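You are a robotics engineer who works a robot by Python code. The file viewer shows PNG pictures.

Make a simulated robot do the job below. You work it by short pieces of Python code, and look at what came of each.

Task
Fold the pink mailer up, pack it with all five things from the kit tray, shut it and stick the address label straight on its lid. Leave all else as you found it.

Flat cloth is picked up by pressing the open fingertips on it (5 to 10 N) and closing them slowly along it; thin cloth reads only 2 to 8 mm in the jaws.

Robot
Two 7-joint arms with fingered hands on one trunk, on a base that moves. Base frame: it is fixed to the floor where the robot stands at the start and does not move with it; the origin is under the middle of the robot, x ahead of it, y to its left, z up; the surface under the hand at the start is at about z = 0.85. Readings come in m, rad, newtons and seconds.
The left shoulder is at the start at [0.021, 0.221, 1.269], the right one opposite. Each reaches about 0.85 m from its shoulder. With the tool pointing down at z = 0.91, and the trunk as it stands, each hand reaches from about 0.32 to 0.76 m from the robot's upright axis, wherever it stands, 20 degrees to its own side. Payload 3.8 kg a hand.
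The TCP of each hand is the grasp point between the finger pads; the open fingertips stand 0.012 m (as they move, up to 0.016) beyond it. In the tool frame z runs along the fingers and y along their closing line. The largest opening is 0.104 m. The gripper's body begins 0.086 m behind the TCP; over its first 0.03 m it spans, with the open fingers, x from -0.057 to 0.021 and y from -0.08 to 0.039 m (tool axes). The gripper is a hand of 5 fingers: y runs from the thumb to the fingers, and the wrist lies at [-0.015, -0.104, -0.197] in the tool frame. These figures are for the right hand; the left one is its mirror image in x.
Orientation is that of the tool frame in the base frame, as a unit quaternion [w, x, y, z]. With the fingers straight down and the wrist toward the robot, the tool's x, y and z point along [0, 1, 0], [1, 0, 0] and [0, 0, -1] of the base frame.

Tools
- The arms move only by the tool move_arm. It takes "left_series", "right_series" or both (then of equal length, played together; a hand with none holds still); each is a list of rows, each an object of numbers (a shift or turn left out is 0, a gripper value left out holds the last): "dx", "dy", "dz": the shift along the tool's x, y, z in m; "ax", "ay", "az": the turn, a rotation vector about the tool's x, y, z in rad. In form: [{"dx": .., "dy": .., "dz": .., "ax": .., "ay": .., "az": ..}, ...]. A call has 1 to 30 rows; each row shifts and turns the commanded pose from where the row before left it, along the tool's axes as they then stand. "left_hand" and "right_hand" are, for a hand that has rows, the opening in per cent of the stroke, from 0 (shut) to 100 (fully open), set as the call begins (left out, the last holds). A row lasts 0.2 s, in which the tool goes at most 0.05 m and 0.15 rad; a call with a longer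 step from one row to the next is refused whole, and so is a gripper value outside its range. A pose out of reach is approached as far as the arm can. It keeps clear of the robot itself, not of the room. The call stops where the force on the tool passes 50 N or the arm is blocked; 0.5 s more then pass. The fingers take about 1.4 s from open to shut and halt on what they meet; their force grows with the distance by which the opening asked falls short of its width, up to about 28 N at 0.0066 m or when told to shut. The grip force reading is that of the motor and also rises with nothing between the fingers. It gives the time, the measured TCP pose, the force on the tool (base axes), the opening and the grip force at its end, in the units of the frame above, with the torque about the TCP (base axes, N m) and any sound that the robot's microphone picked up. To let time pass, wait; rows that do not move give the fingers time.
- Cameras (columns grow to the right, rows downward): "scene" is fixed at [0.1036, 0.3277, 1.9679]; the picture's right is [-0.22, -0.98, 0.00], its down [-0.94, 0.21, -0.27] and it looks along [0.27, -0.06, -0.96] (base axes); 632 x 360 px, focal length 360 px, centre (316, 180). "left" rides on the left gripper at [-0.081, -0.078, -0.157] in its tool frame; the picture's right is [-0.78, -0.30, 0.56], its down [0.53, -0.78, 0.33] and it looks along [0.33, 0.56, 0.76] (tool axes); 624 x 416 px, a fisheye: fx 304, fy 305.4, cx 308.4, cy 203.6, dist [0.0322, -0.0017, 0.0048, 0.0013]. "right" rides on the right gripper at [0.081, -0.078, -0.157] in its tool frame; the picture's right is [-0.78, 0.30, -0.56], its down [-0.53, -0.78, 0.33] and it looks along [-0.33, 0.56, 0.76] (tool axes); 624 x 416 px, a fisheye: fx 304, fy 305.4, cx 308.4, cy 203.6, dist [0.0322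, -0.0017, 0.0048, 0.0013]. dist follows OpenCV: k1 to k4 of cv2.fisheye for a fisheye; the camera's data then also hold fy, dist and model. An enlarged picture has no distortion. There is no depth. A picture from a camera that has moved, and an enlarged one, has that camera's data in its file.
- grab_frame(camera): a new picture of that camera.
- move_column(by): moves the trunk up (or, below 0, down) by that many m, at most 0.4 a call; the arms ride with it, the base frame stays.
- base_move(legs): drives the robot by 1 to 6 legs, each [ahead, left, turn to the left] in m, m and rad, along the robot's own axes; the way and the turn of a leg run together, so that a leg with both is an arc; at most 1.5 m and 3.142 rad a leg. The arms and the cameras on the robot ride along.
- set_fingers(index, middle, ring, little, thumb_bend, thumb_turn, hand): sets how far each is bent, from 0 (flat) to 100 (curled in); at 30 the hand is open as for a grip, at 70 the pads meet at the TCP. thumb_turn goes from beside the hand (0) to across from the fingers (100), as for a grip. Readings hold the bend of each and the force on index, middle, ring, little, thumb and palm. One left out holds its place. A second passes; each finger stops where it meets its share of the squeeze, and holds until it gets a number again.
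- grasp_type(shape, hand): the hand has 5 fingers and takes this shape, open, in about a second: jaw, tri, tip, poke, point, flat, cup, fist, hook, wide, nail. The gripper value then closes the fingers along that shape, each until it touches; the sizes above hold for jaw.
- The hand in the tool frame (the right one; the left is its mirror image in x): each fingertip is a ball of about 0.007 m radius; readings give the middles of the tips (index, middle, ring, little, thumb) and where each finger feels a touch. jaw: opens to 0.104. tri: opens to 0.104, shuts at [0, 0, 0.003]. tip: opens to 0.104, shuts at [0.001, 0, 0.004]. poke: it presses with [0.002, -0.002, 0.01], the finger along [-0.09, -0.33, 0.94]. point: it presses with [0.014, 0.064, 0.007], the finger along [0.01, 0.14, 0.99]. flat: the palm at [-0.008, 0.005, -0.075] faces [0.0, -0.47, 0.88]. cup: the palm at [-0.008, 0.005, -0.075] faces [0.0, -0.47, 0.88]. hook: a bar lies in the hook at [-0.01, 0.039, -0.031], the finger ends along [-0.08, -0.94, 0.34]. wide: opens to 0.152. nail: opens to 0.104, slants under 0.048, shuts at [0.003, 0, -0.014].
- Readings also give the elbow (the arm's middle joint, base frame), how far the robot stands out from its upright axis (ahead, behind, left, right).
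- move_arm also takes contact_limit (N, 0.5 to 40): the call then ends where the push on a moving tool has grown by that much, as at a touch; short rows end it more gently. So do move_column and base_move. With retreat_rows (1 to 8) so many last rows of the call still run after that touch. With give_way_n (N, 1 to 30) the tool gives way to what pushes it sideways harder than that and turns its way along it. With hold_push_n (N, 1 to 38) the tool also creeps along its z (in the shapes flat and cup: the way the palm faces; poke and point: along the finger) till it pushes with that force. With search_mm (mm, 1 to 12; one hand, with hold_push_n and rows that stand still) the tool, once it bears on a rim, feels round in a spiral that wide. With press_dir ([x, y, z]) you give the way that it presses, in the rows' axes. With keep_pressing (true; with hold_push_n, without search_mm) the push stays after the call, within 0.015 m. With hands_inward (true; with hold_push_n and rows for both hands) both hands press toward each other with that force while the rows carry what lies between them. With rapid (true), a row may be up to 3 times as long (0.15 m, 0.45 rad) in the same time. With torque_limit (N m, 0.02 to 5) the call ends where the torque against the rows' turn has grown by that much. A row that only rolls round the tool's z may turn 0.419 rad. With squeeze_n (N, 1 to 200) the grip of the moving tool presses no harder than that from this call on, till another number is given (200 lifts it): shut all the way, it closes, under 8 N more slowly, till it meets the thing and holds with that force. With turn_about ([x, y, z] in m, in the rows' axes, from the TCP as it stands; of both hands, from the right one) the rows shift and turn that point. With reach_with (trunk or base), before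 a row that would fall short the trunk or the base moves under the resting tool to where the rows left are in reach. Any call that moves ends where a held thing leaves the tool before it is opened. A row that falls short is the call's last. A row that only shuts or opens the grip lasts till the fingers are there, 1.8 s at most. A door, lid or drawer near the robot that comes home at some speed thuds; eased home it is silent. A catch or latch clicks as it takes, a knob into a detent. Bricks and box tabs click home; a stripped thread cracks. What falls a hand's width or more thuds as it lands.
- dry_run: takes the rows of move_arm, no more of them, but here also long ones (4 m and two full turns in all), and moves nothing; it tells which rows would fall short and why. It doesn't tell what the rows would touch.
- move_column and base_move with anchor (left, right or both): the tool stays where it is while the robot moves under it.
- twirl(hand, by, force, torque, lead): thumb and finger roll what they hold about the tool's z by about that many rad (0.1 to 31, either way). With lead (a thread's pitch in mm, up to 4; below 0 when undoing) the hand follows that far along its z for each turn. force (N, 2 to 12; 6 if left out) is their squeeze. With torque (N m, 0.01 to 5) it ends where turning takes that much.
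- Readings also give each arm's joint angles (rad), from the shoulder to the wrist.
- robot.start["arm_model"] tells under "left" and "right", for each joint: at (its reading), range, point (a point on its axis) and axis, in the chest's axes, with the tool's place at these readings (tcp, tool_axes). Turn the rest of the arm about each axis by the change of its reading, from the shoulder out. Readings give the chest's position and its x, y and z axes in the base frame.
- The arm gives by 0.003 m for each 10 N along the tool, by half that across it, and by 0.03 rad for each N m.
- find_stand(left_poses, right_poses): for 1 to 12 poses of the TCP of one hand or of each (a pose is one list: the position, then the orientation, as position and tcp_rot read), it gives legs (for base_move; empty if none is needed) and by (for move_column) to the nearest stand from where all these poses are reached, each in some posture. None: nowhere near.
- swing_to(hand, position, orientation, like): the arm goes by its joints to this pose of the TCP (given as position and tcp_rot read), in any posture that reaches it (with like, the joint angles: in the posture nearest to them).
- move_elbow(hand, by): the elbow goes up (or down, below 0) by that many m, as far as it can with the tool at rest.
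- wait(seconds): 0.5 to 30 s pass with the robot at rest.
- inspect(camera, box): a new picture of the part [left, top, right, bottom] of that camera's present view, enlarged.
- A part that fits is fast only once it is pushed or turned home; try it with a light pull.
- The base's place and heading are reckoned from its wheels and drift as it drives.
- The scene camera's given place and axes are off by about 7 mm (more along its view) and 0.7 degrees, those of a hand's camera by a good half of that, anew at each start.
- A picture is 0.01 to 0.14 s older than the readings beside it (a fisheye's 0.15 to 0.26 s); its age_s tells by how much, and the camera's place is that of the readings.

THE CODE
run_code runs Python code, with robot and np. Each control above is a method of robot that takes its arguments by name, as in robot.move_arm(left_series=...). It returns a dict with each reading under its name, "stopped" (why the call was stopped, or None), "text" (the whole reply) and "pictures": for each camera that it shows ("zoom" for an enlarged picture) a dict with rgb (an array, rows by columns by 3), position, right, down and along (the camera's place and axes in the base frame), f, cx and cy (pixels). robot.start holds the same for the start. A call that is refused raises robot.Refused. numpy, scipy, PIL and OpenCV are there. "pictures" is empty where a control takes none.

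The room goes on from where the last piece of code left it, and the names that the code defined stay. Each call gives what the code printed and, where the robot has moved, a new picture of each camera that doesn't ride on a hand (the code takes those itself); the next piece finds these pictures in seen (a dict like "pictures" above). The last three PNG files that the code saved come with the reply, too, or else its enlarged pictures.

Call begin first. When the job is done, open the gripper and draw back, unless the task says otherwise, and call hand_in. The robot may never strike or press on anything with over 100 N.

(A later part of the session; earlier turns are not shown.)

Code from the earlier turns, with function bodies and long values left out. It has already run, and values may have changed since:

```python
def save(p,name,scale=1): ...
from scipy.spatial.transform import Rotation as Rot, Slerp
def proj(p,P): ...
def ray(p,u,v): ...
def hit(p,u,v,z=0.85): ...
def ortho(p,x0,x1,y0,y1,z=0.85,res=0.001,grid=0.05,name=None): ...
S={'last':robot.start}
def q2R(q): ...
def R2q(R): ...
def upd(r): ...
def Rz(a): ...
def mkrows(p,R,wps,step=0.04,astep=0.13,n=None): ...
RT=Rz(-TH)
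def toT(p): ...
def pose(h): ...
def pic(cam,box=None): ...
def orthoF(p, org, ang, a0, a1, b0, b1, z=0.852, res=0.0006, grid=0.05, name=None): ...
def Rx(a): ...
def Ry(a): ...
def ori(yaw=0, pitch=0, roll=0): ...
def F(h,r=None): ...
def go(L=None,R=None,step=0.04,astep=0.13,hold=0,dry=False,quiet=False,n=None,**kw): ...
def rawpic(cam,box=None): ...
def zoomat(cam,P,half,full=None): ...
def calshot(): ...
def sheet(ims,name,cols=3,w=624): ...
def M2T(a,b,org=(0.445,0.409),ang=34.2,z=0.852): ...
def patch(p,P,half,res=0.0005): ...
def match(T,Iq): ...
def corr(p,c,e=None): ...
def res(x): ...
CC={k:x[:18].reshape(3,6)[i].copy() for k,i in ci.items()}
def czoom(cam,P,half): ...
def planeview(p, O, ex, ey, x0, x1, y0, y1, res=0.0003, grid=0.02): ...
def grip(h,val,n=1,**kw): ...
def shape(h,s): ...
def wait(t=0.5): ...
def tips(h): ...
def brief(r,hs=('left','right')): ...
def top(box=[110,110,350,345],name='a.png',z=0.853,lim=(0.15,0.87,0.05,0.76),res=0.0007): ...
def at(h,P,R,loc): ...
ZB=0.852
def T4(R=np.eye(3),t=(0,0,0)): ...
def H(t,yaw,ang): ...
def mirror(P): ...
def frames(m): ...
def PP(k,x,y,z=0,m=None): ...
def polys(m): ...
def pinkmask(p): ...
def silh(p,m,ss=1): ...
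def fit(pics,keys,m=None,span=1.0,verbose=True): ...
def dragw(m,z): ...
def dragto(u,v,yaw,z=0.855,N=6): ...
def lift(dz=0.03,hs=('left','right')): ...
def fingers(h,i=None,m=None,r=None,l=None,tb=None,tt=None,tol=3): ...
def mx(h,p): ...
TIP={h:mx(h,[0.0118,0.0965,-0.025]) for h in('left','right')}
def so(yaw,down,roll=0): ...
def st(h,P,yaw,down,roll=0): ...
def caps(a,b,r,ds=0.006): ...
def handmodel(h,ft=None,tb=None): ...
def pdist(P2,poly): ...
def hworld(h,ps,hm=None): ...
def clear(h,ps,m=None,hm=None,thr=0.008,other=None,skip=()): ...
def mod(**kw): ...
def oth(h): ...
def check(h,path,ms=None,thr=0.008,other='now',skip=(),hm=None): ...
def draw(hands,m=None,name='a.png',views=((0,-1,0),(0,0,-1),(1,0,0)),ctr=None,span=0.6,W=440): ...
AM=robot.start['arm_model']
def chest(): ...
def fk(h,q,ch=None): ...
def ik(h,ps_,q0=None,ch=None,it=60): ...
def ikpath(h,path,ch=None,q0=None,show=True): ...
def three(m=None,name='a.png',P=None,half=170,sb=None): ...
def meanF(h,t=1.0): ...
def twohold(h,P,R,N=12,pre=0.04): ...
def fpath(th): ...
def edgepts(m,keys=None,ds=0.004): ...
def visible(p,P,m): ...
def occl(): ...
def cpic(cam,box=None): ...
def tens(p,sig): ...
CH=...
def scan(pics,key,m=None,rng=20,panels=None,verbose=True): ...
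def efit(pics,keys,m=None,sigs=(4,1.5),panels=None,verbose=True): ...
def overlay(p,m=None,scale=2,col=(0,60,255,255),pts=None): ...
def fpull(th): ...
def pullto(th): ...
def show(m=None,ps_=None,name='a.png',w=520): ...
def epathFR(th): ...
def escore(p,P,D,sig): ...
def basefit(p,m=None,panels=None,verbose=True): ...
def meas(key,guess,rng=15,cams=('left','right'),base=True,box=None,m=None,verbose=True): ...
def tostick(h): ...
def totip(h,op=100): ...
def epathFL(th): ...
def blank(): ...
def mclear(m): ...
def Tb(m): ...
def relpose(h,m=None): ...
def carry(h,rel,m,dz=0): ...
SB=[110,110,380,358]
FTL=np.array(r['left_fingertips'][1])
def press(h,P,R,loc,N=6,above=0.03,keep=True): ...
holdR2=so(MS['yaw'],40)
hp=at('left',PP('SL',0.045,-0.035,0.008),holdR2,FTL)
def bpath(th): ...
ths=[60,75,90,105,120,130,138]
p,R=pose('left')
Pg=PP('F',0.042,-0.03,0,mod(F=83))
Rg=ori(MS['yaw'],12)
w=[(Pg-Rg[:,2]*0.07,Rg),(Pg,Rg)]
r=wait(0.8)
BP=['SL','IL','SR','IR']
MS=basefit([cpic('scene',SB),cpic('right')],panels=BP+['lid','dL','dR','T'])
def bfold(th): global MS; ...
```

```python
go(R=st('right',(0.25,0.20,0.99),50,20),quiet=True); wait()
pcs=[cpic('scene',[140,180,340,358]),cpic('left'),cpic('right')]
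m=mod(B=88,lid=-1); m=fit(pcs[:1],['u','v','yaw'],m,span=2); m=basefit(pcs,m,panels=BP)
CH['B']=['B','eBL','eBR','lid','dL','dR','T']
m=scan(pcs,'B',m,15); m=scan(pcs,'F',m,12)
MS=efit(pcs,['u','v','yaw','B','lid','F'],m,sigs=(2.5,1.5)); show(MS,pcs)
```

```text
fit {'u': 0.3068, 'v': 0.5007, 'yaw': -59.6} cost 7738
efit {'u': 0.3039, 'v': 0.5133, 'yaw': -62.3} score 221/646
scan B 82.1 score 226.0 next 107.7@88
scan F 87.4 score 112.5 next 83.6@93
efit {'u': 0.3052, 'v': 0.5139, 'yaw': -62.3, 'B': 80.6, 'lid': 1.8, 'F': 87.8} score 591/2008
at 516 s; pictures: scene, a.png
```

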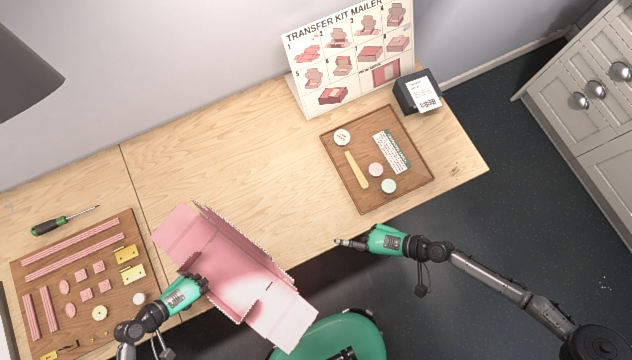

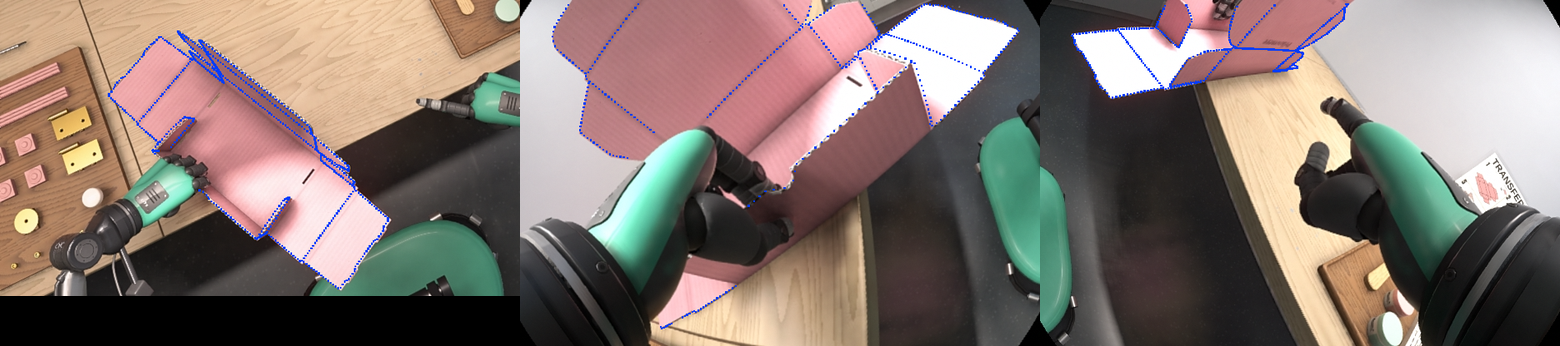

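```python
FB=[140,180,340,358]
def full(m,keys,sc=(),pcs=None,cams=('left','right'),panels=None,verbose=True,base=True):
    pcs=pcs or [cpic('scene',FB)]+[cpic(c) for c in cams]; S['pcs']=pcs
    if base: m=basefit(pcs,m,panels=panels or BP,verbose=False)
    for k,rg in sc: m=scan(pcs,k,m,rg,verbose=False)
    return efit(pcs,keys,m,sigs=(2.5,1.5),verbose=verbose)
def bfold(th):
    global MS
    go(R=[bpath(t) for t in np.linspace(72,th,6)],step=0.007,quiet=True); wait()
    print('force',S['last']['right_finger forces'][0],F('left'))
    m=full(mod(B=th),['u','v','yaw','B','lid','pitch'],[('B',15)]); pa=S['pcs']
    go(R=[bpath(t) for t in np.linspace(th,72,6)[1:]],step=0.005,quiet=True); wait()
    MS=full(mod(B=88),['u','v','yaw','B','lid','F'],[('B',12)])
    sheet([overlay(pa[0],m,1),overlay(pa[2],m,1),overlay(S['pcs'][2],MS,1)],'a.png',cols=3,w=520)
go(R=bpath(66),quiet=True)
bfold(133)
```

```text
force 2.1 [-0.8318  2.1467 -0.9   ]
efit {'u': 0.3016, 'v': 0.5081, 'yaw': -65.0, 'B': 140.2, 'lid': -0.6, 'pitch': -2.1} score 307/1451
efit {'u': 0.3043, 'v': 0.5132, 'yaw': -63.7, 'B': 92.4, 'lid': 4.0, 'F': 87.5} score 579/2009
at 528 s; pictures: scene, a.png
```

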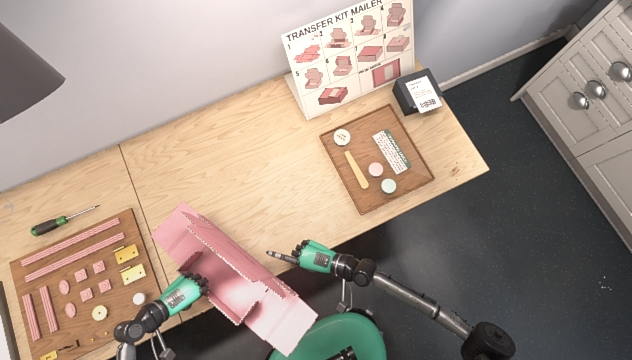

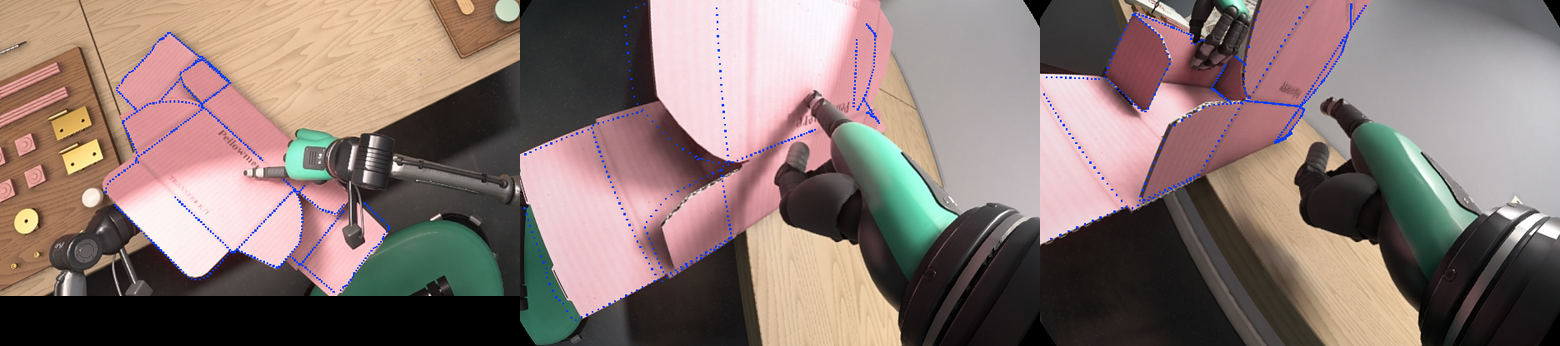

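```python
go(R=st('right',(0.28,0.02,1.0),30,25),quiet=True)
rel=relpose('left')
WAY=[(0.305,0.505,-60),(0.31,0.46,-45),(0.31,0.42,-28),(0.30,0.40,-12),(0.292,0.40,0)]
for u,v,y in WAY: print(mclear(mod(u=u,v=v,yaw=y)))
w=[carry('left',rel,mod(u=u,v=v,yaw=y,roll=-2.5),0.007) for u,v,y in WAY]
go(L=w[:3],step=0.008,astep=0.04,hold=2)
MS.update(u=0.31,v=0.42,yaw=-28)
FB=[140,160,380,358]
p=cpic('scene',FB); MS=fit([p],['u','v','yaw'],span=2); MS=full(MS,['u','v','yaw','B','lid','F','roll']); show()
```

```text
({'trayL': 14}, np.float64(0.034))
({'trayL': 13}, np.float64(0.068))
({'trayL': 22}, np.float64(0.12))
({'trayL': 35, 'trayK': 34}, np.float64(0.175))
({'trayK': 39}, np.float64(0.213))
t=534.5  L p=[0.2559 0.4807 0.9006] F=[-0.5 -0.7 -0.7] gap=0.0000 ff=[6.6, 4.3, 1.1, 0.1, 12.0, 0.1] |  {'left_mean force': [0.39, 0.24, -0.16], 'left_touch': [[-0.0084, 0.0006, 0.0029], [0.01, -0.0031, 0.0028], [0.0262, -0.0064, -0.0016], None, [-0.0001, -0.0038, 0.0039]], 'right_mean force': [0.01, 0.36, 0.5]}
fit {'u': 0.3122, 'v': 0.4242, 'yaw': -24.1} cost 6785
efit {'u': 0.3123, 'v': 0.4288, 'yaw': -23.8, 'B': 96.6, 'lid': 1.6, 'F': 89.6, 'roll': -0.7} score 500/1626
at 535 s; pictures: scene, a.png
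```

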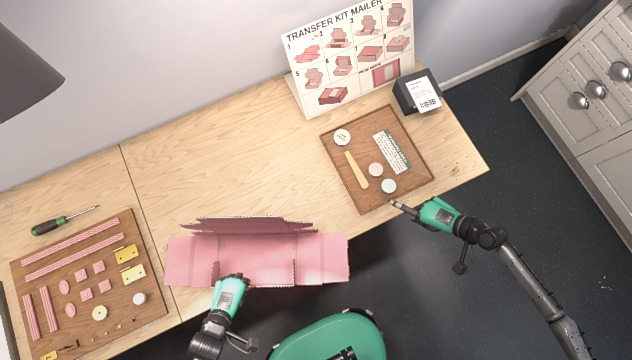

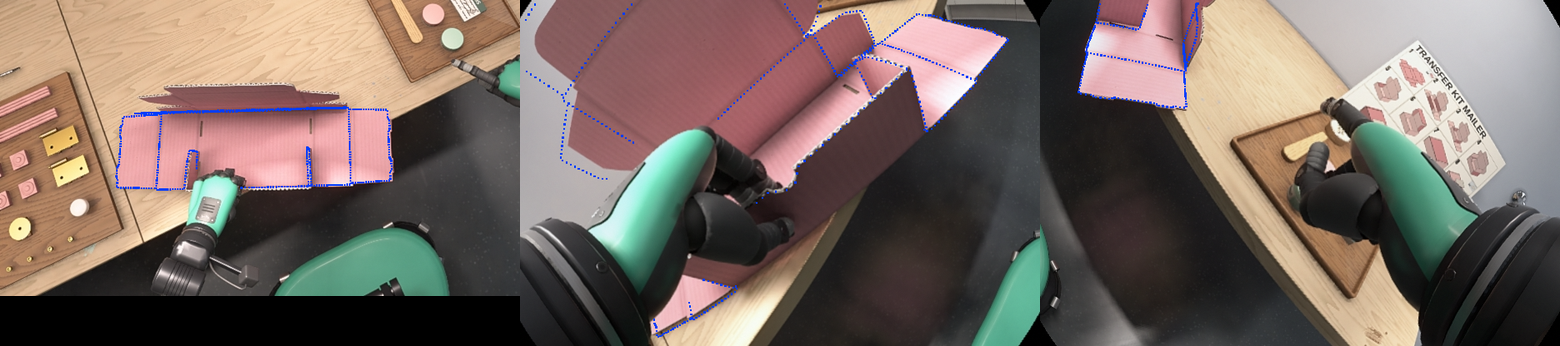

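```python
MS.update(roll=-1.5,B=88,lid=2); MS['z']=ZB+0.004
rel=relpose('left'); MS.update(z=ZB,roll=0)
w=[carry('left',rel,mod(u=u,v=v,yaw=y,roll=-1.5),0.004) for u,v,y in WAY[3:]]+[carry('left',rel,mod(u=0.292,v=0.40,yaw=0),-0.002)]
go(L=w,step=0.008,astep=0.04,hold=2)
grip('left',45); wait(1.0)
p,R=pose('left'); go(L=(p-R[:,2]*0.08,None),step=0.02,quiet=True)
go(L=((0.25,0.62,1.03),ori(-20,10)),R=st('right',(0.36,0.17,1.0),45,45),quiet=True); wait()
MS.update(u=0.292,v=0.40,yaw=0)
p=cpic('scene',FB); MS=fit([p],['u','v','yaw'],span=2); MS=full(MS,['u','v','yaw','B','lid','F'],[('B',12),('F',10)]); show()
```

```text
t=537.7  L p=[0.2182 0.4248 0.8948] F=[-0.4 -0.8  1.2] gap=0.0000 ff=[6.9, 5.1, 1.1, 0.1, 13.2, 0.0] |  {'left_mean force': [0.27, 0.11, -0.02], 'left_touch': [[-0.0084, 0.0006, 0.0033], [0.0108, -0.0036, 0.0034], [0.0259, -0.0051, -0.0006], None, [0.0, -0.0043, 0.0034]], 'right_mean force': [0.31, 0.08, 0.11]}
fit {'u': 0.2842, 'v': 0.3968, 'yaw': -1.0} cost 4003
efit {'u': 0.2938, 'v': 0.3989, 'yaw': -0.7, 'B': 90.0, 'lid': 2.6, 'F': 85.8} score 725/2121
at 544 s; pictures: scene, a.png
```

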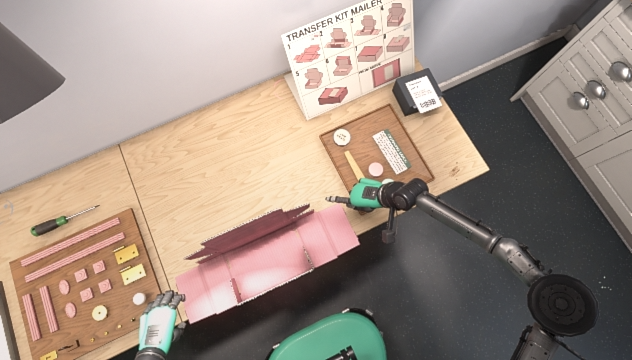

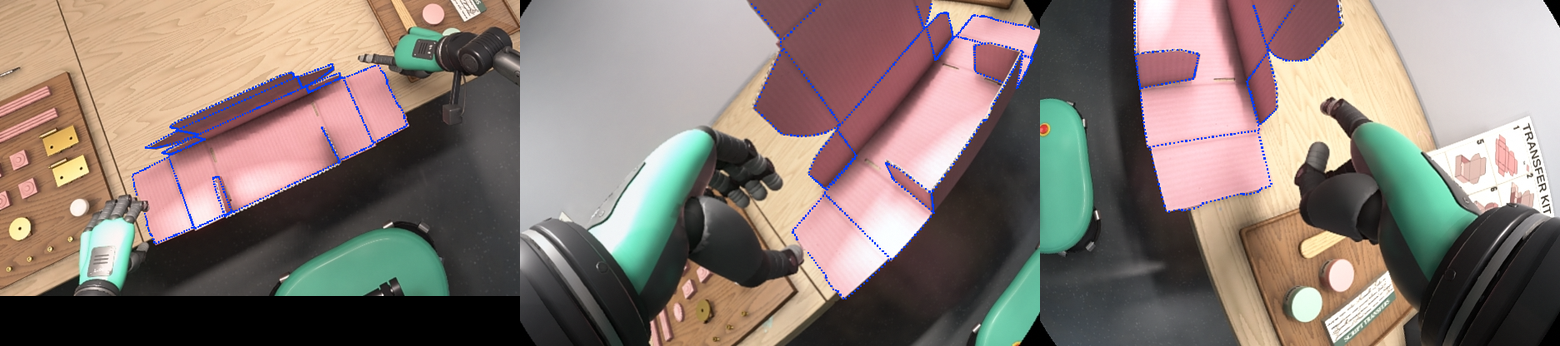

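```python
totip('left')
RhL=ori(-90+MS['yaw'],0,8)
hp=at('left',PP('base',-0.008,0.025,0.008),RhL,[0,0,0.002])
check('left',[(hp[0]+[0,0,0.10],RhL),(hp[0]+[0,0,0.05],RhL),hp],[mod(eBR=126)]*3,skip=('base','table'),thr=0.015)
go(L=[(hp[0]+[-0.02,0.03,0.11],RhL),hp],dry=True)
def epathBR(th): return st('right',PP('eBR',0.052,0.028,-0.0085,mod(eBR=th)),MS['yaw']+np.interp(th,[-20,0,50,90,130],[80,84,85,70,52]),50)
ths=[-20,0,20,40,60,80,100,115,128]
path=[epathBR(t) for t in ths]
pre=[(path[0][0]+[0,-0.03,0.06],path[0][1])]
check('right',pre+path,[MS]+[mod(eBR=max(t,0)) for t in ths],skip=('I3',),other=hworld('left',hp))
t=go(R=pre+path,dry=True); blank()
```

```text
left [0.0, 0.0574, 0.0021] [0.0003, -0.0593, 0.0012]
DRY every row is in reach
  2 {'eBR:I1': 0, 'eBR:I2': -1}
  3 {'eBR:I1': 6, 'eBR:I2': 2}
  4 {'eBR:I2': 5}
  5 {'eBR:I2': 6}
  6 {'eBR:I2': 7}
  7 {'eBR:I2': 7}
  8 {'eBR:I2': 7}
  9 {'eBR:I2': 7}
DRY right hand would fall short: row 4, 5, 6, 7 (row 4: joint 1, 5 at its end (1 is at the shoulder); short by 0.022 m and 0.122 rad; another posture of the arm reaches the last pose; with reach_with the robot looks for a place from which the rows are in reach)
at 547 s; pictures: scene, a.png
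```

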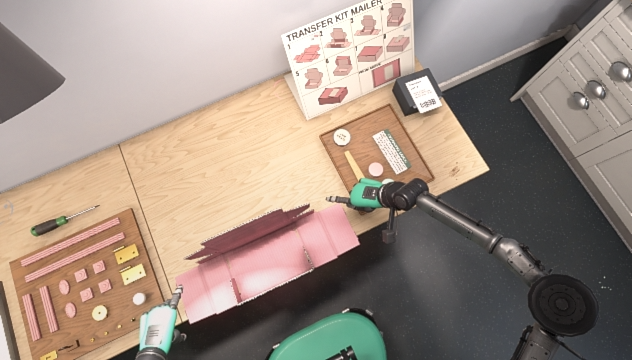

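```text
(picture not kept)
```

```python
print(S['last']['right_joint angles'],S['last']['left_joint angles'])
rng_=np.random.default_rng(0)
def postures(h,ps_,n=25,ch=None):
    lo,hi=np.array(AM[h]['range']).T; out=[]
    for i in range(n):
        q,e,mg=ik(h,ps_,lo+(hi-lo)*(0.15+0.7*rng_.random(7)),ch,it=70)
        if e<0.002 and not any(np.abs(q-o[0]).max()<0.5 for o in out): out.append((q,mg.min(),fk(h,q,ch)[2][3]))
    return sorted(out,key=lambda o:-o[1])
for q,mg,el in postures('right',path[1]): print(np.round(q,2),round(mg,2),np.round(el,2))
print(RT@np.array(S['last']['right_elbow']))
```

```text
[-0.965, 2.135, 0.585, 1.602, 2.225, -0.637, -0.642] [0.22, 0.948, -0.194, 2.222, 0.824, -1.164, 0.328]
[ 1.03  0.38 -0.56  0.61 -2.04  1.47  1.63] 0.54 [0.06 0.09 1.14]
[ 1.02  0.35 -0.47  0.61  1.03 -1.49 -1.52] 0.52 [0.06 0.09 1.13]
[ 1.1  -0.06  0.88  0.61 -0.34 -1.61 -1.87] 0.35 [0.08 0.18 1.14]
[ 1.53 -0.05  2.29  0.61  1.42  1.29  1.07] 0.28 [0.1  0.18 1.22]
[ 0.98  0.2   0.02  0.62 -2.6   1.59  1.52] 0.26 [0.06 0.13 1.12]
[ 1.53  0.44 -2.33  0.61 -0.41  1.07  1.49] 0.24 [0.08 0.08 1.23]
[ 1.53 -0.04  2.33  0.61 -1.76 -1.28 -2.06] 0.23 [0.1  0.17 1.22]
[-0.0326 -0.0557  1.3395]
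at 547 s; pictures: none, as the robot has not moved
```

```python
r=upd(robot.move_elbow(hand='right',by=-0.25)); print(r['right_joint angles'],RT@np.array(r['right_elbow']),r['stopped'])
def epathBR(th): return st('right',PP('eBR',0.054,0.028,-0.0085,mod(eBR=th)),MS['yaw']+np.interp(th,[-20,0,50,90,130],[84,90,85,70,52]),48)
path=[epathBR(t) for t in ths]
pre=[(path[0][0]+[-0.0,-0.03,0.06],path[0][1])]
check('right',pre+path,[MS]+[mod(eBR=max(t,0)) for t in ths],skip=('I3','I2'),other=hworld('left',hp))
t=go(R=pre+path,dry=True); blank()
```

```text
[-1.122, 2.042, 0.827, 1.604, 2.037, -0.73, -0.55] [-0.0426 -0.0669  1.3101] None
  2 {'eBR:I1': 3}
DRY right hand would fall short: row 4, 5, 6, 7, 8 (row 4: joint 1, 5 at its end (1 is at the shoulder); short by 0.016 m and 0.105 rad; another posture of the arm reaches the last pose; with reach_with the robot looks for a place from which the rows are in reach)
at 550 s; pictures: scene, a.png
```

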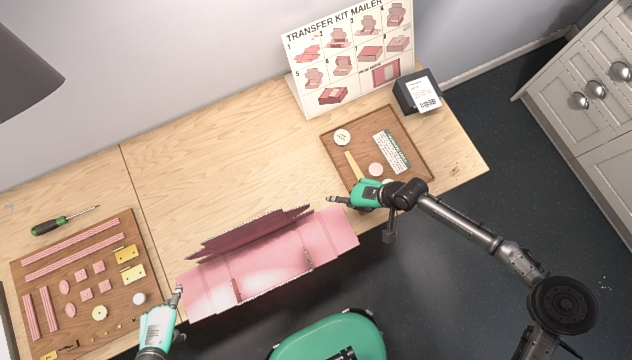

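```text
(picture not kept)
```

```python
def swing(h,ps_,like):
    r=upd(robot.swing_to(hand=h,position=[float(a) for a in RT.T@ps_[0]],orientation=R2q(RT.T@ps_[1]),like=[float(a) for a in like]))
    brief(r,[h]); print(r[h+'_joint angles'],RT@np.array(r[h+'_elbow'])); return r
free=st('right',(0.33,-0.12,1.08),10,35)
t=go(R=free,dry=True); go(R=free,quiet=True)
q,e,mg=ik('right',free,[0.4,0.7,-0.1,1.9,0.9,-1.0,-0.3]); print(np.round(q,2),e,mg.min(),S['last']['right_joint angles'])
swing('right',free,q)
t=go(R=pre+path,dry=True); blank()
```

```text
DRY every row is in reach
[-0.01  1.06  0.49  1.56  1.3  -1.29 -0.42] 4.02937401903982e-13 0.715460425026381 [-0.609, 1.374, 0.719, 1.55, 1.672, -0.97, -0.403]
t=555.5  R p=[ 0.2385 -0.1485  1.0494] F=[-0.5  0.1  0.3] gap=0.0451 ff=[0.0, 0.1, 0.0, 0.0, 0.0, 0.1] |  
[-0.003, 1.051, 0.487, 1.562, 1.283, -1.3, -0.417] [-0.17   -0.08    1.1354]
DRY right hand would fall short: row 13 (row 13: the arm is stretched; short by 0.019 m and 0.0 rad; another posture of the arm reaches the last pose; with reach_with the robot looks for a place from which the rows are in reach)
at 556 s; pictures: scene, a.png
```

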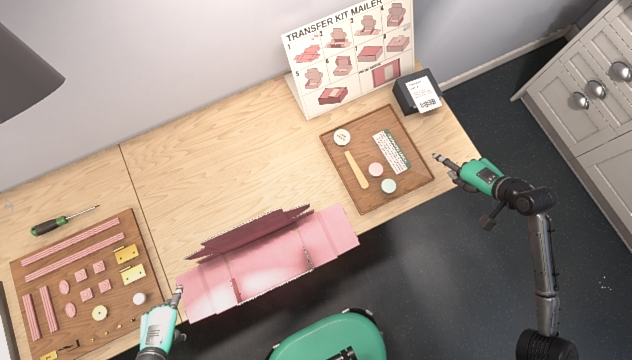

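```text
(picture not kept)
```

```python
go(R=st('right',(0.38,0.05,1.0),45,45),quiet=True)
r=upd(robot.move_column(by=-0.12,anchor='both')); brief(r); print(chest(),r['trunk travel left (down, up)'],r['stands out'])
t=go(R=pre+path,dry=True)
go(L=[(hp[0]+[-0.02,0.03,0.11],RhL),hp],dry=True)
wait(); m=full(MS,['u','v','yaw','B','lid','F']); 
for p in S['pcs']: basefit(p,m,panels=BP)
blank()
```

```text
t=561.4  L p=[0.2524 0.6227 1.0317] F=[ 0.9 -0.1 -0.5] gap=0.0906 ff=[0.1, 0.0, 0.1, 0.0, 0.0, 0.0] | R p=[ 0.3198 -0.0274  0.9865] F=[-0.8 -1.2  0.1] gap=0.0451 ff=[0.1, 0.1, 0.0, 0.0, 0.1, 0.0] |  
(array([-0.197 ,  0.4046,  1.1493]), array([[ 0.9896, -0.0007,  0.1435],
       [ 0.0007,  1.    ,  0.    ],
       [-0.1435,  0.    ,  0.9897]])) [-0.221, 0.236] [0.6, 0.347, 0.546, 0.55]
DRY every row is in reach
DRY every row is in reach
efit {'u': 0.2936, 'v': 0.3983, 'yaw': -0.7, 'B': 90.7, 'lid': 1.6, 'F': 85.7} score 672/1986
efit {'u': 0.2906, 'v': 0.397, 'yaw': -0.7} score 109/279
efit {'u': 0.2949, 'v': 0.3981, 'yaw': -0.8} score 93/261
efit {'u': 0.2921, 'v': 0.3996, 'yaw': -0.2} score 55/146
at 562 s; pictures: scene, a.png
```

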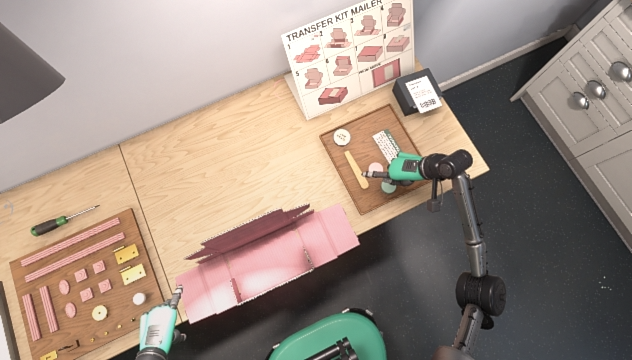

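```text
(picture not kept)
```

```python
CC['scene'][:3]+=[0.002,0.001,0]; MS=m
go(L=(hp[0]+[-0.02,0.03,0.11],RhL),quiet=True)
twohold('left',PP('base',-0.008,0.025,0.001),RhL,10,pre=0.06)
go(R=pre+path[:1],step=0.025,quiet=True)
go(R=[epathBR(t) for t in (0,15,30)],step=0.005,quiet=True); wait(); print(S['last']['right_finger forces'][0],F('right'))
m=full(mod(eBR=28),['B','lid','eBR'],[('B',10),('eBR',20)],base=False); show(m)
```

```text
t=569.3  L p=[0.2846 0.4209 0.861 ] F=[ 0.4 -0.5  0.8] gap=0.0906 ff=[0.1, 0.1, 0.1, 0.0, 0.7, 0.1] | STOP: stopped in row 5 (left hand): the force on the tool changed by as much as was asked; the commanded pose now li {'left_touch': [None, None, None, None, [-0.0007, -0.0608, 0.0085]]}
    left err mm [-0.9 -1.6 10.4] deg 0.2
t=571.4  L p=[0.2839 0.4212 0.8604] F=[ 0.8 -0.2 11. ] gap=0.0875 ff=[5.4, 0.1, 0.0, 0.1, 5.7, 0.1] |  {'left_mean force': [0.33, 1.35, 8.96], 'left_still pressing with': 10, 'left_touch': [[-0.0037, 0.0609, 0.0083], None, None, None, [-0.0041, -0.0655, 0.0071]], 'right_mean force': [-0.14, 0.04, -0.11]}
tips [[0.2841 0.3657 0.859 ]
 [0.2848 0.4815 0.8594]]
0.9 [ 0.3498 -0.6983  0.4   ]
efit {'B': 94.2, 'lid': 0.2, 'eBR': 28.6} score 541/1469
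at 577 s; pictures: scene, a.png
```

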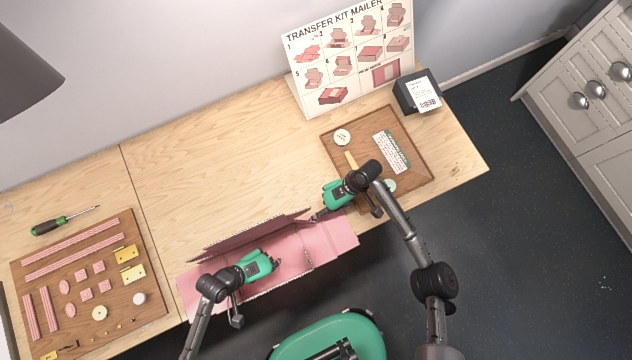

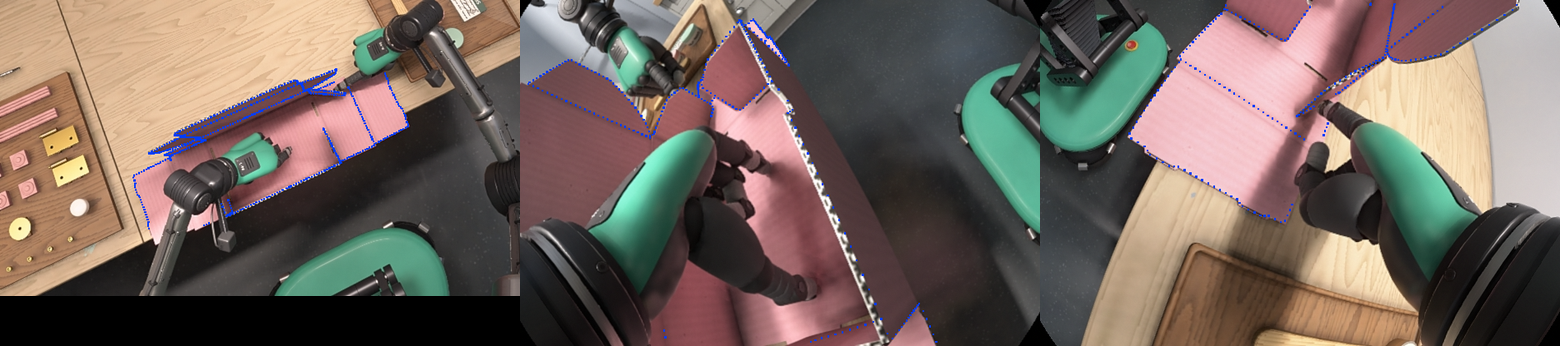

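```python
go(R=[epathBR(t) for t in (45,60,80,100,115,126)],step=0.005,quiet=True); wait(); print(S['last']['right_finger forces'][0],F('right'))
m=full(mod(eBR=122),['B','lid','eBR'],[('B',14),('eBR',15)],base=False); pa=S['pcs']
go(R=[epathBR(t) for t in (110,90,70)],step=0.006,quiet=True); wait()
MS=full(mod(eBR=92),['B','lid','eBR','eFR','F'],[('B',14),('eBR',15)],base=False); show()
```

```text
0.8 [-0.4868  0.1142  0.7   ]
efit {'B': 82.3, 'lid': 1.0, 'eBR': 120.0} score 507/1399
efit {'B': 82.6, 'lid': 0.6, 'eBR': 93.7, 'eFR': 93.5, 'F': 85.7} score 565/1477
at 592 s; pictures: scene, a.png
```

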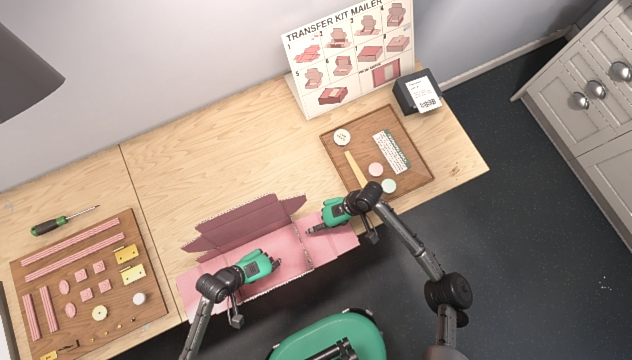

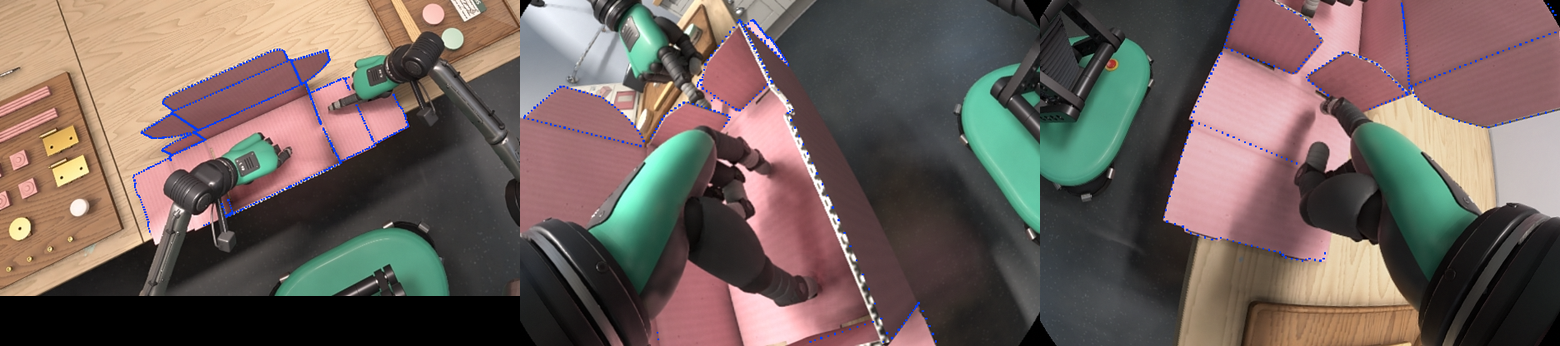

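```python
def twohold(h,P,R,N=12,pre=0.04):
    K=h[0].upper(); ft=np.array(S['last'][h+'_fingertips']); mid=(ft[0]+ft[4])/2
    d=R@(ft[0]-ft[4]); ax=np.cross(d,[0,0,1.]); ax/=np.linalg.norm(ax); R=Rot.from_rotvec(-ax*np.arcsin(d[2]/np.linalg.norm(d))).as_matrix()@R
    P=np.array(P,float)
    go(**{K:[at(h,P+[0,0,pre+0.007],R,mid),at(h,P+[0,0,0.013],R,mid)]},quiet=True,step=0.025)
    import io,contextlib
    with contextlib.redirect_stdout(io.StringIO()):
        r=go(**{K:at(h,P+[0,0,-0.004],R,mid)},step=0.004,contact_limit=3,quiet=True)
    r=upd(robot.move_arm(**{h+'_series':[{'dx':0}]*8},hold_push_n=N,press_dir=[float(a) for a in R.T@[0,0,-1]],keep_pressing=True)); print('hold',h,r[h+'_finger forces'],np.round(tips(h)[[0,4]],3).tolist())
p,R=pose('right'); go(R=[(p+[0,-0.01,0.04],None),(p+[-0.03,-0.04,0.12],None)],step=0.02,quiet=True)
p,R=pose('left'); go(L=[(p+[0,0,0.04],None),(p+[-0.01,0.0,0.11],None),st('left',(0.30,0.62,1.0),-55,55)],step=0.025,quiet=True)
tostick('left'); go(R=((0.28,0.25,1.01),ori(85,0,0)),quiet=True); totip('right')
MS=full(MS,['u','v','yaw','B','lid','F'],[('B',8)])
RhR=ori(90+MS['yaw'],0,-6)
hp=at('right',PP('base',-0.008,-0.02,0.008),RhR,[0,0,0.002])
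check('right',[(hp[0]+[0,0,0.10],RhR),(hp[0]+[0,0,0.05],RhR),hp],[mod(eBL=126,B=94)]*3,skip=('base','table'),thr=0.012)
go(R=[(hp[0]+[0,0,0.11],RhR),hp],dry=True)
def epathBL(th): return st('left',PP('eBL',0.054,-0.028,-0.0085,mod(eBL=th,B=np.interp(th,[-20,0,20,90,120],[MS['B'],MS['B']+2,91,90,84]))),MS['yaw']-np.interp(th,[-20,0,50,90,130],[84,90,85,70,52]),48)
path=[epathBL(t) for t in ths]
pre=[(path[0][0]+[0.0,0.03,0.07],path[0][1])]
check('left',pre+path,[MS]+[mod(eBL=max(t,0),B=np.interp(t,[-20,0,20,90,120],[MS['B'],MS['B']+2,91,90,84])) for t in ths],skip=('I3','I2'),other=hworld('right',hp))
t=go(L=pre+path,dry=True); blank()
```

```text
left [-0.0123, 0.0965, -0.024] [-0.012, 0.0345, -0.0302]
right [0.0001, 0.0568, 0.0036] [0.0001, -0.0595, 0.0021]
efit {'u': 0.2941, 'v': 0.3995, 'yaw': -0.9, 'B': 82.7, 'lid': 0.5, 'F': 85.4} score 699/1891
DRY every row is in reach
  2 {'eBL:I1': 1}
DRY every row is in reach
at 613 s; pictures: scene, a.png
```

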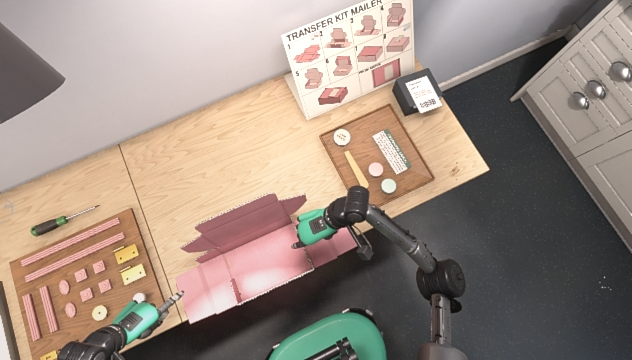

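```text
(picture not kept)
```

```python
def chk(h,wps,m=None,thr=0.005,skip=(),ds=0.015,other='now',hm=None):
    hm=hm or handmodel(h); o=hworld(oth(h),pose(oth(h))) if isinstance(other,str) else other; prev=pose(h); bad={}
    for i,ps_ in enumerate(wps):
        R1=prev[1] if ps_[1] is None else ps_[1]; rv=Rot.from_matrix(prev[1].T@R1).as_rotvec(); n=max(1,int(np.linalg.norm(ps_[0]-prev[0])/ds),int(np.linalg.norm(rv)/0.1))
        for j in range(1,n+1):
            c=clear(h,(prev[0]+(np.array(ps_[0])-prev[0])*j/n,prev[1]@Rot.from_rotvec(rv*j/n).as_matrix()),m,hm,thr,o,skip)
            for k,v in c.items():
                if v<bad.get(k,(99,))[0]: bad[k]=(v,i)
        prev=(np.array(ps_[0],float),R1)
    print('chk',h,bad or 'clear'); return not bad
go(R=(hp[0]+[0,0,0.11],RhR),quiet=True)
twohold('right',PP('base',-0.008,-0.02,0.001),RhR,10,pre=0.06)
ok=chk('left',pre+path[:1],thr=0.003)
if ok:
    go(L=pre+path[:1],step=0.025,quiet=True)
    go(L=[epathBL(t) for t in (0,15,30,45,60,80,100,115,126)],step=0.005,quiet=True); wait(); print(S['last']['left_finger forces'][0],F('left'))
    m=full(mod(eBL=122),['B','lid','eBL'],[('B',14),('eBL',15)],base=False); pa=S['pcs']
    go(L=[epathBL(t) for t in (110,90,70)],step=0.006,quiet=True); wait()
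    MS=full(mod(eBL=92),['B','lid','eBL','eFL','F'],[('B',14),('eBL',15)],base=False); show()
```

```text
hold right [2.2, 0.0, 0.1, 0.1, 9.1, 0.0] [[0.287, 0.437, 0.86], [0.286, 0.318, 0.86]]
chk left clear
1.0 [-0.7392  0.7897  0.9   ]
efit {'B': 87.5, 'lid': -1.9, 'eBL': 123.4} score 443/1354
efit {'B': 85.7, 'lid': 0.6, 'eBL': 90.8, 'eFL': 92.5, 'F': 86.8} score 478/1429
at 639 s; pictures: scene, a.png
```

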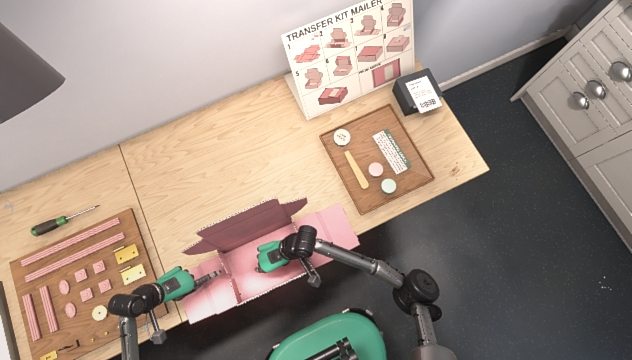

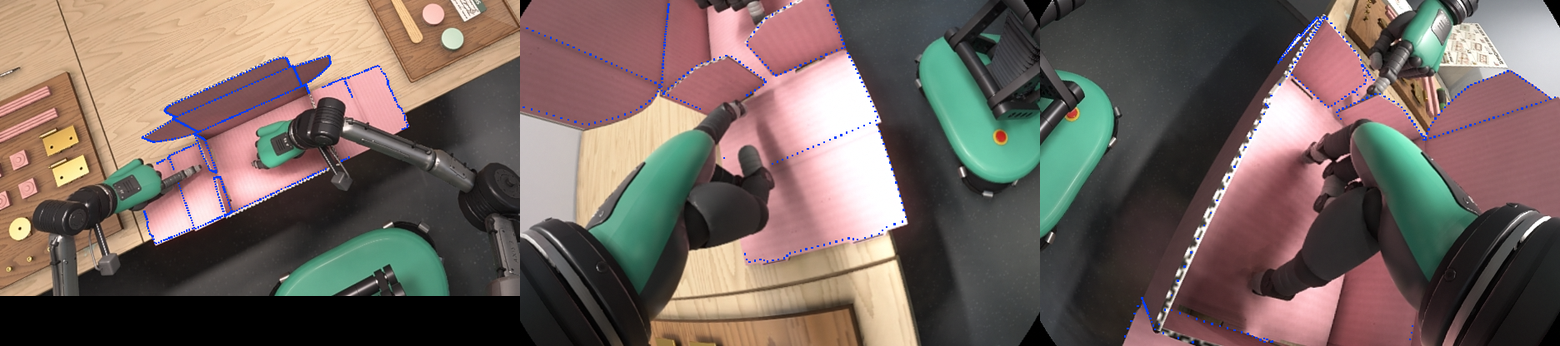

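```python
p,R=pose('left'); go(L=[(p+[0,0.01,0.04],None),(p+[-0.04,0.04,0.10],None)],step=0.02,quiet=True)
lift(0.02,['right']); grip('right',58); wait(0.8)
twohold('right',PP('base',-0.005,-0.045,0.001),RhR,15,pre=0.015)
MS=full(MS,['u','v','yaw','B','lid','F'])
def side1(s,ph,r=0.062):
    sg=1 if s=='L' else -1; h='left' if s=='L' else 'right'
    a=np.interp(ph,[0,12,50,88],[-0.0645,-0.063,-0.05,-0.02])
    return st(h,PP('S'+s,r,-sg*a,-0.0085,mod(**{'S'+s:ph})),MS['yaw']-sg*np.interp(ph,[0,50,88],[22,28,55]),np.interp(ph,[0,40,88],[-20,-12,12]))
def sm(s,g,ph=91): return mod(**{'S'+s:ph,'r'+s:g/2,'I'+s:g/2})
def side2(s,g,r=0.056,ph=91):
    sg=1 if s=='L' else -1; h='left' if s=='L' else 'right'
    return st(h,PP('I'+s,r,sg*0.008,-0.0085,sm(s,g,ph)),MS['yaw']-sg*np.interp(g,[0,60,120],[60,72,80]),np.interp(g,[0,45,90,135,180],[15,30,55,78,96]))
phs=[-14,0,10,20,35,50,65,78,90]; gs=[0,20,40,60,80,100,120,140,160,178]
p1=[side1('L',t) for t in phs]; p2=[side2('L',g) for g in gs]
pre=[st('left',(0.15,0.68,0.93),-40,10),st('left',(0.17,0.60,0.825),-25,-20)]
chk('left',pre+p1[:1])
check('left',p1+p2,[mod(SL=max(t,0)) for t in phs]+[sm('L',g) for g in gs],skip=('I3',),thr=0.006)
check('right',[pose('right')]*3,[sm('L',g) for g in (60,90,120)],skip=('base','table'),other=None)
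go(L=pre+p1,dry=True); print(p1[1][0]+p1[1][1]@TIP['left']); ikpath('left',pre+p1[::4]+p2[::3]); blank()
```

```text
hold right [0.8, 0.0, 0.0, 0.0, 13.8, 0.0] [[0.287, 0.39, 0.863], [0.287, 0.318, 0.863]]
efit {'u': 0.2935, 'v': 0.4, 'yaw': -0.6, 'B': 85.2, 'lid': 0.9, 'F': 85.3} score 639/1741
chk left {'table:I3': (4, 2)}
  1 {'SL:I2': 2, 'rL:I2': 5}
  2 {'SL:I2': 3, 'rL:I2': 5}
  3 {'SL:I2': 3, 'rL:I2': 5}
  4 {'SL:I2': 4, 'rL:I2': 6}
  5 {'SL:I2': 5}
  16 {'rL:T3': 1, 'IL:T3': 1}
  17 {'eFL:T3': 4, 'SL:T3': -5, 'rL:T3': -6, 'IL:T3': -3}
  18 {'SL:T3': -1, 'rL:T3': -1, 'IL:I2': 5, 'IL:T3': 6}
  0 {'eFR:T2': 7, 'eFR:T1': 7}
  1 {'eFR:T2': 7, 'eFR:T1': 7}
  2 {'eFR:T2': 7, 'eFR:T1': 7}
DRY every row is in reach
[0.2309 0.5809 0.8435]
  0 err 0.000 minmargin j4 0.24 q [-0.62  0.33  0.82  2.27  1.74 -1.2  -1.12] elbow [-0.33  0.74  0.94] wrist [-0.03  0.87  0.99]
  1 err 0.000 minmargin j2 0.27 q [-0.49 -0.13  0.4   1.81  2.11 -0.99 -2.11] elbow [-0.31  0.6   0.89] wrist [-0.05  0.73  0.74]
  2 err 0.000 minmargin j2 0.30 q [-0.38 -0.1   0.28  1.78  2.09 -0.81 -2.12] elbow [-0.28  0.6   0.88] wrist [0.01 0.7  0.75]
  3 err 0.000 minmargin j4 0.46 q [-0.47  0.14  0.2   2.05  1.9  -0.58 -1.71] elbow [-0.3   0.67  0.89] wrist [0.02 0.72 0.83]
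  4 err 0.000 minmargin j4 0.47 q [-0.03  0.91 -0.03  2.04  1.65 -0.8  -0.87] elbow [-0.16  0.86  0.96] wrist [0.15 0.75 0.98]
  5 err 0.000 minmargin j4 0.48 q [ 0.25  1.01 -0.08  2.03  1.72 -0.99 -0.72] elbow [-0.11  0.87  0.99] wrist [0.19 0.76 1.07]
  6 err 0.000 minmargin j6 0.57 q [ 0.9   0.86 -0.58  1.88  1.51 -1.44 -0.54] elbow [-0.    0.84  1.02] wrist [0.25 0.67 1.14]
  7 err 0.000 minmargin j6 0.24 q [ 1.39  0.63 -1.11  1.64  1.36 -1.77 -0.48] elbow [0.08 0.78 1.08] wrist [0.3  0.54 1.16]
  8 err 0.000 minmargin j6 0.21 q [ 1.78  0.46 -1.7   1.45  1.5  -1.8  -0.43] elbow [0.11 0.73 1.16] wrist [0.32 0.47 1.13]
at 650 s; pictures: scene, a.png
```

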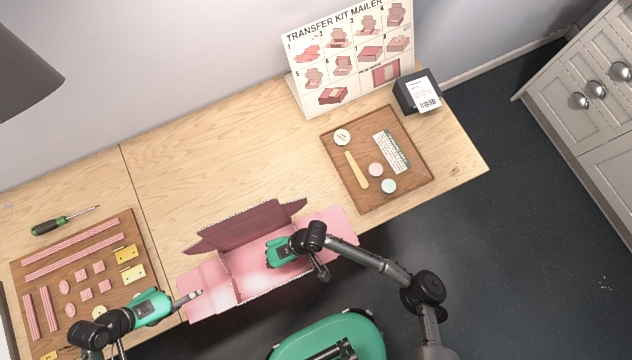

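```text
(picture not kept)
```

```python
def retilt(h,deg,N):
    p,R=pose(h); R2=R@Rx(deg)
    go(**{h[0].upper():(p+[0,0,0.001],R2)},quiet=True)
    r=upd(robot.move_arm(**{h+'_series':[{'dx':0}]*8},hold_push_n=N,press_dir=[float(a) for a in R2.T@[0,0,-1]],keep_pressing=True)); print(r[h+'_finger forces'])
retilt('right',1.3,15)
go(L=pre+p1[:1],step=0.035,quiet=True)
for ph in (8,20,35,50,65,78,90):
    go(L=[side1('L',ph-7),side1('L',ph)],step=0.005,quiet=True)
    f=meanF('left',0.5); print(ph,np.round(f,2),S['last']['left_finger forces'][0],'R',S['last']['right_finger forces'][0::4])
    if ph==35: pa=cpic('scene',FB)
m=full(mod(SL=85),['u','v','yaw','B','lid','F','SL','rL','IL'],[('SL',15)],base=False); show(m,[pa]+S['pcs'][:1]+S['pcs'][2:])
```

```text
[11.5, 0.0, 0.0, 0.0, 4.0, 0.0]
8 [ 0.27  0.77 -1.04] 1.4 R [8.1, 6.8]
20 [-0.28  1.11 -1.41] 1.2 R [10.0, 4.9]
35 [ 0.31  1.32 -2.11] 2.6 R [8.5, 6.5]
50 [-0.3   1.54 -1.1 ] 1.6 R [8.2, 7.0]
65 [ 0.68  1.33 -1.11] 1.8 R [11.0, 3.9]
78 [ 0.02  1.62 -0.79] 1.2 R [1.4, 13.2]
90 [-0.61  0.79  0.38] 1.4 R [7.5, 6.6]
efit {'u': 0.2949, 'v': 0.3998, 'yaw': -0.9, 'B': 85.6, 'lid': 0.6, 'F': 85.2, 'SL': 96.1, 'rL': 0.7, 'IL': 2.8} score 555/1670
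at 671 s; pictures: scene, a.png
```

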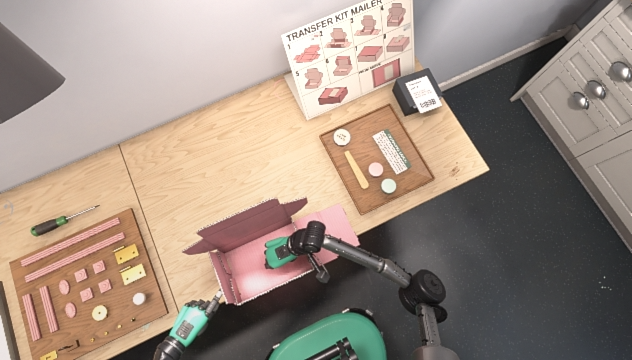

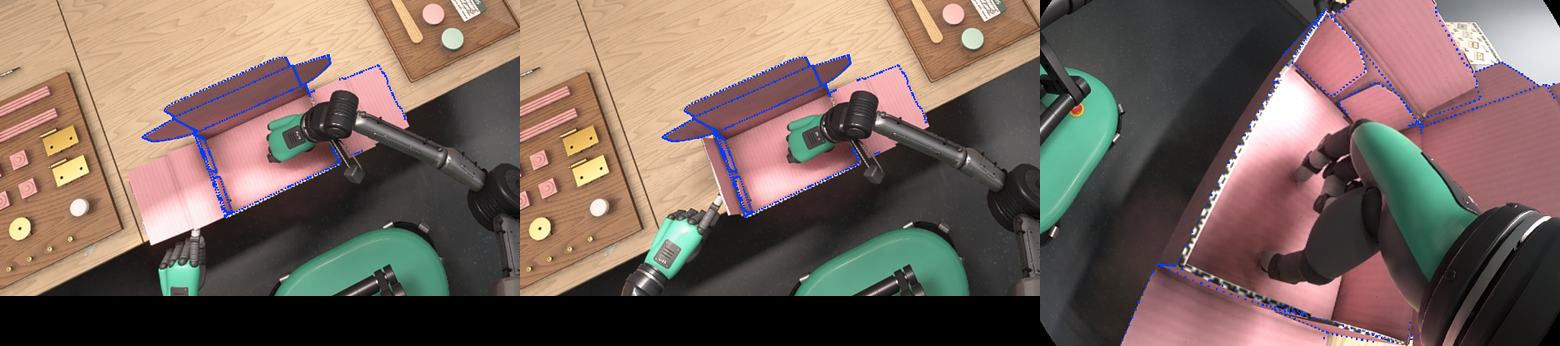

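```python
go(L=side2('L',0,ph=88),step=0.007,quiet=True); wait(); print(S['last']['left_finger forces'][0])
for g in (15,35,55,75):
    go(L=[side2('L',g-10),side2('L',g)],step=0.005,quiet=True)
    f=meanF('left',0.5); print(g,np.round(f,2),S['last']['left_finger forces'][0],'R',S['last']['right_finger forces'][0::4])
m=sm('L',70); P=PP('base',-0.07,0.115,0.075)
pcs=[cpic('scene',[190,230,290,320]),czoom('left',P,80),czoom('right',P,70)]
sheet([overlay(p,m,1) for p in pcs],'a.png',cols=3,w=520)
```

```text
0.4
15 [-0.03  0.86  0.38] 1.4 R [6.8, 8.0]
35 [0.6  1.49 0.94] 1.3 R [8.5, 6.9]
55 [-0.39  1.1   1.34] 1.9 R [9.7, 5.0]
75 [0.01 0.08 1.74] 2.1 R [9.2, 6.1]
at 683 s; pictures: scene, a.png
```

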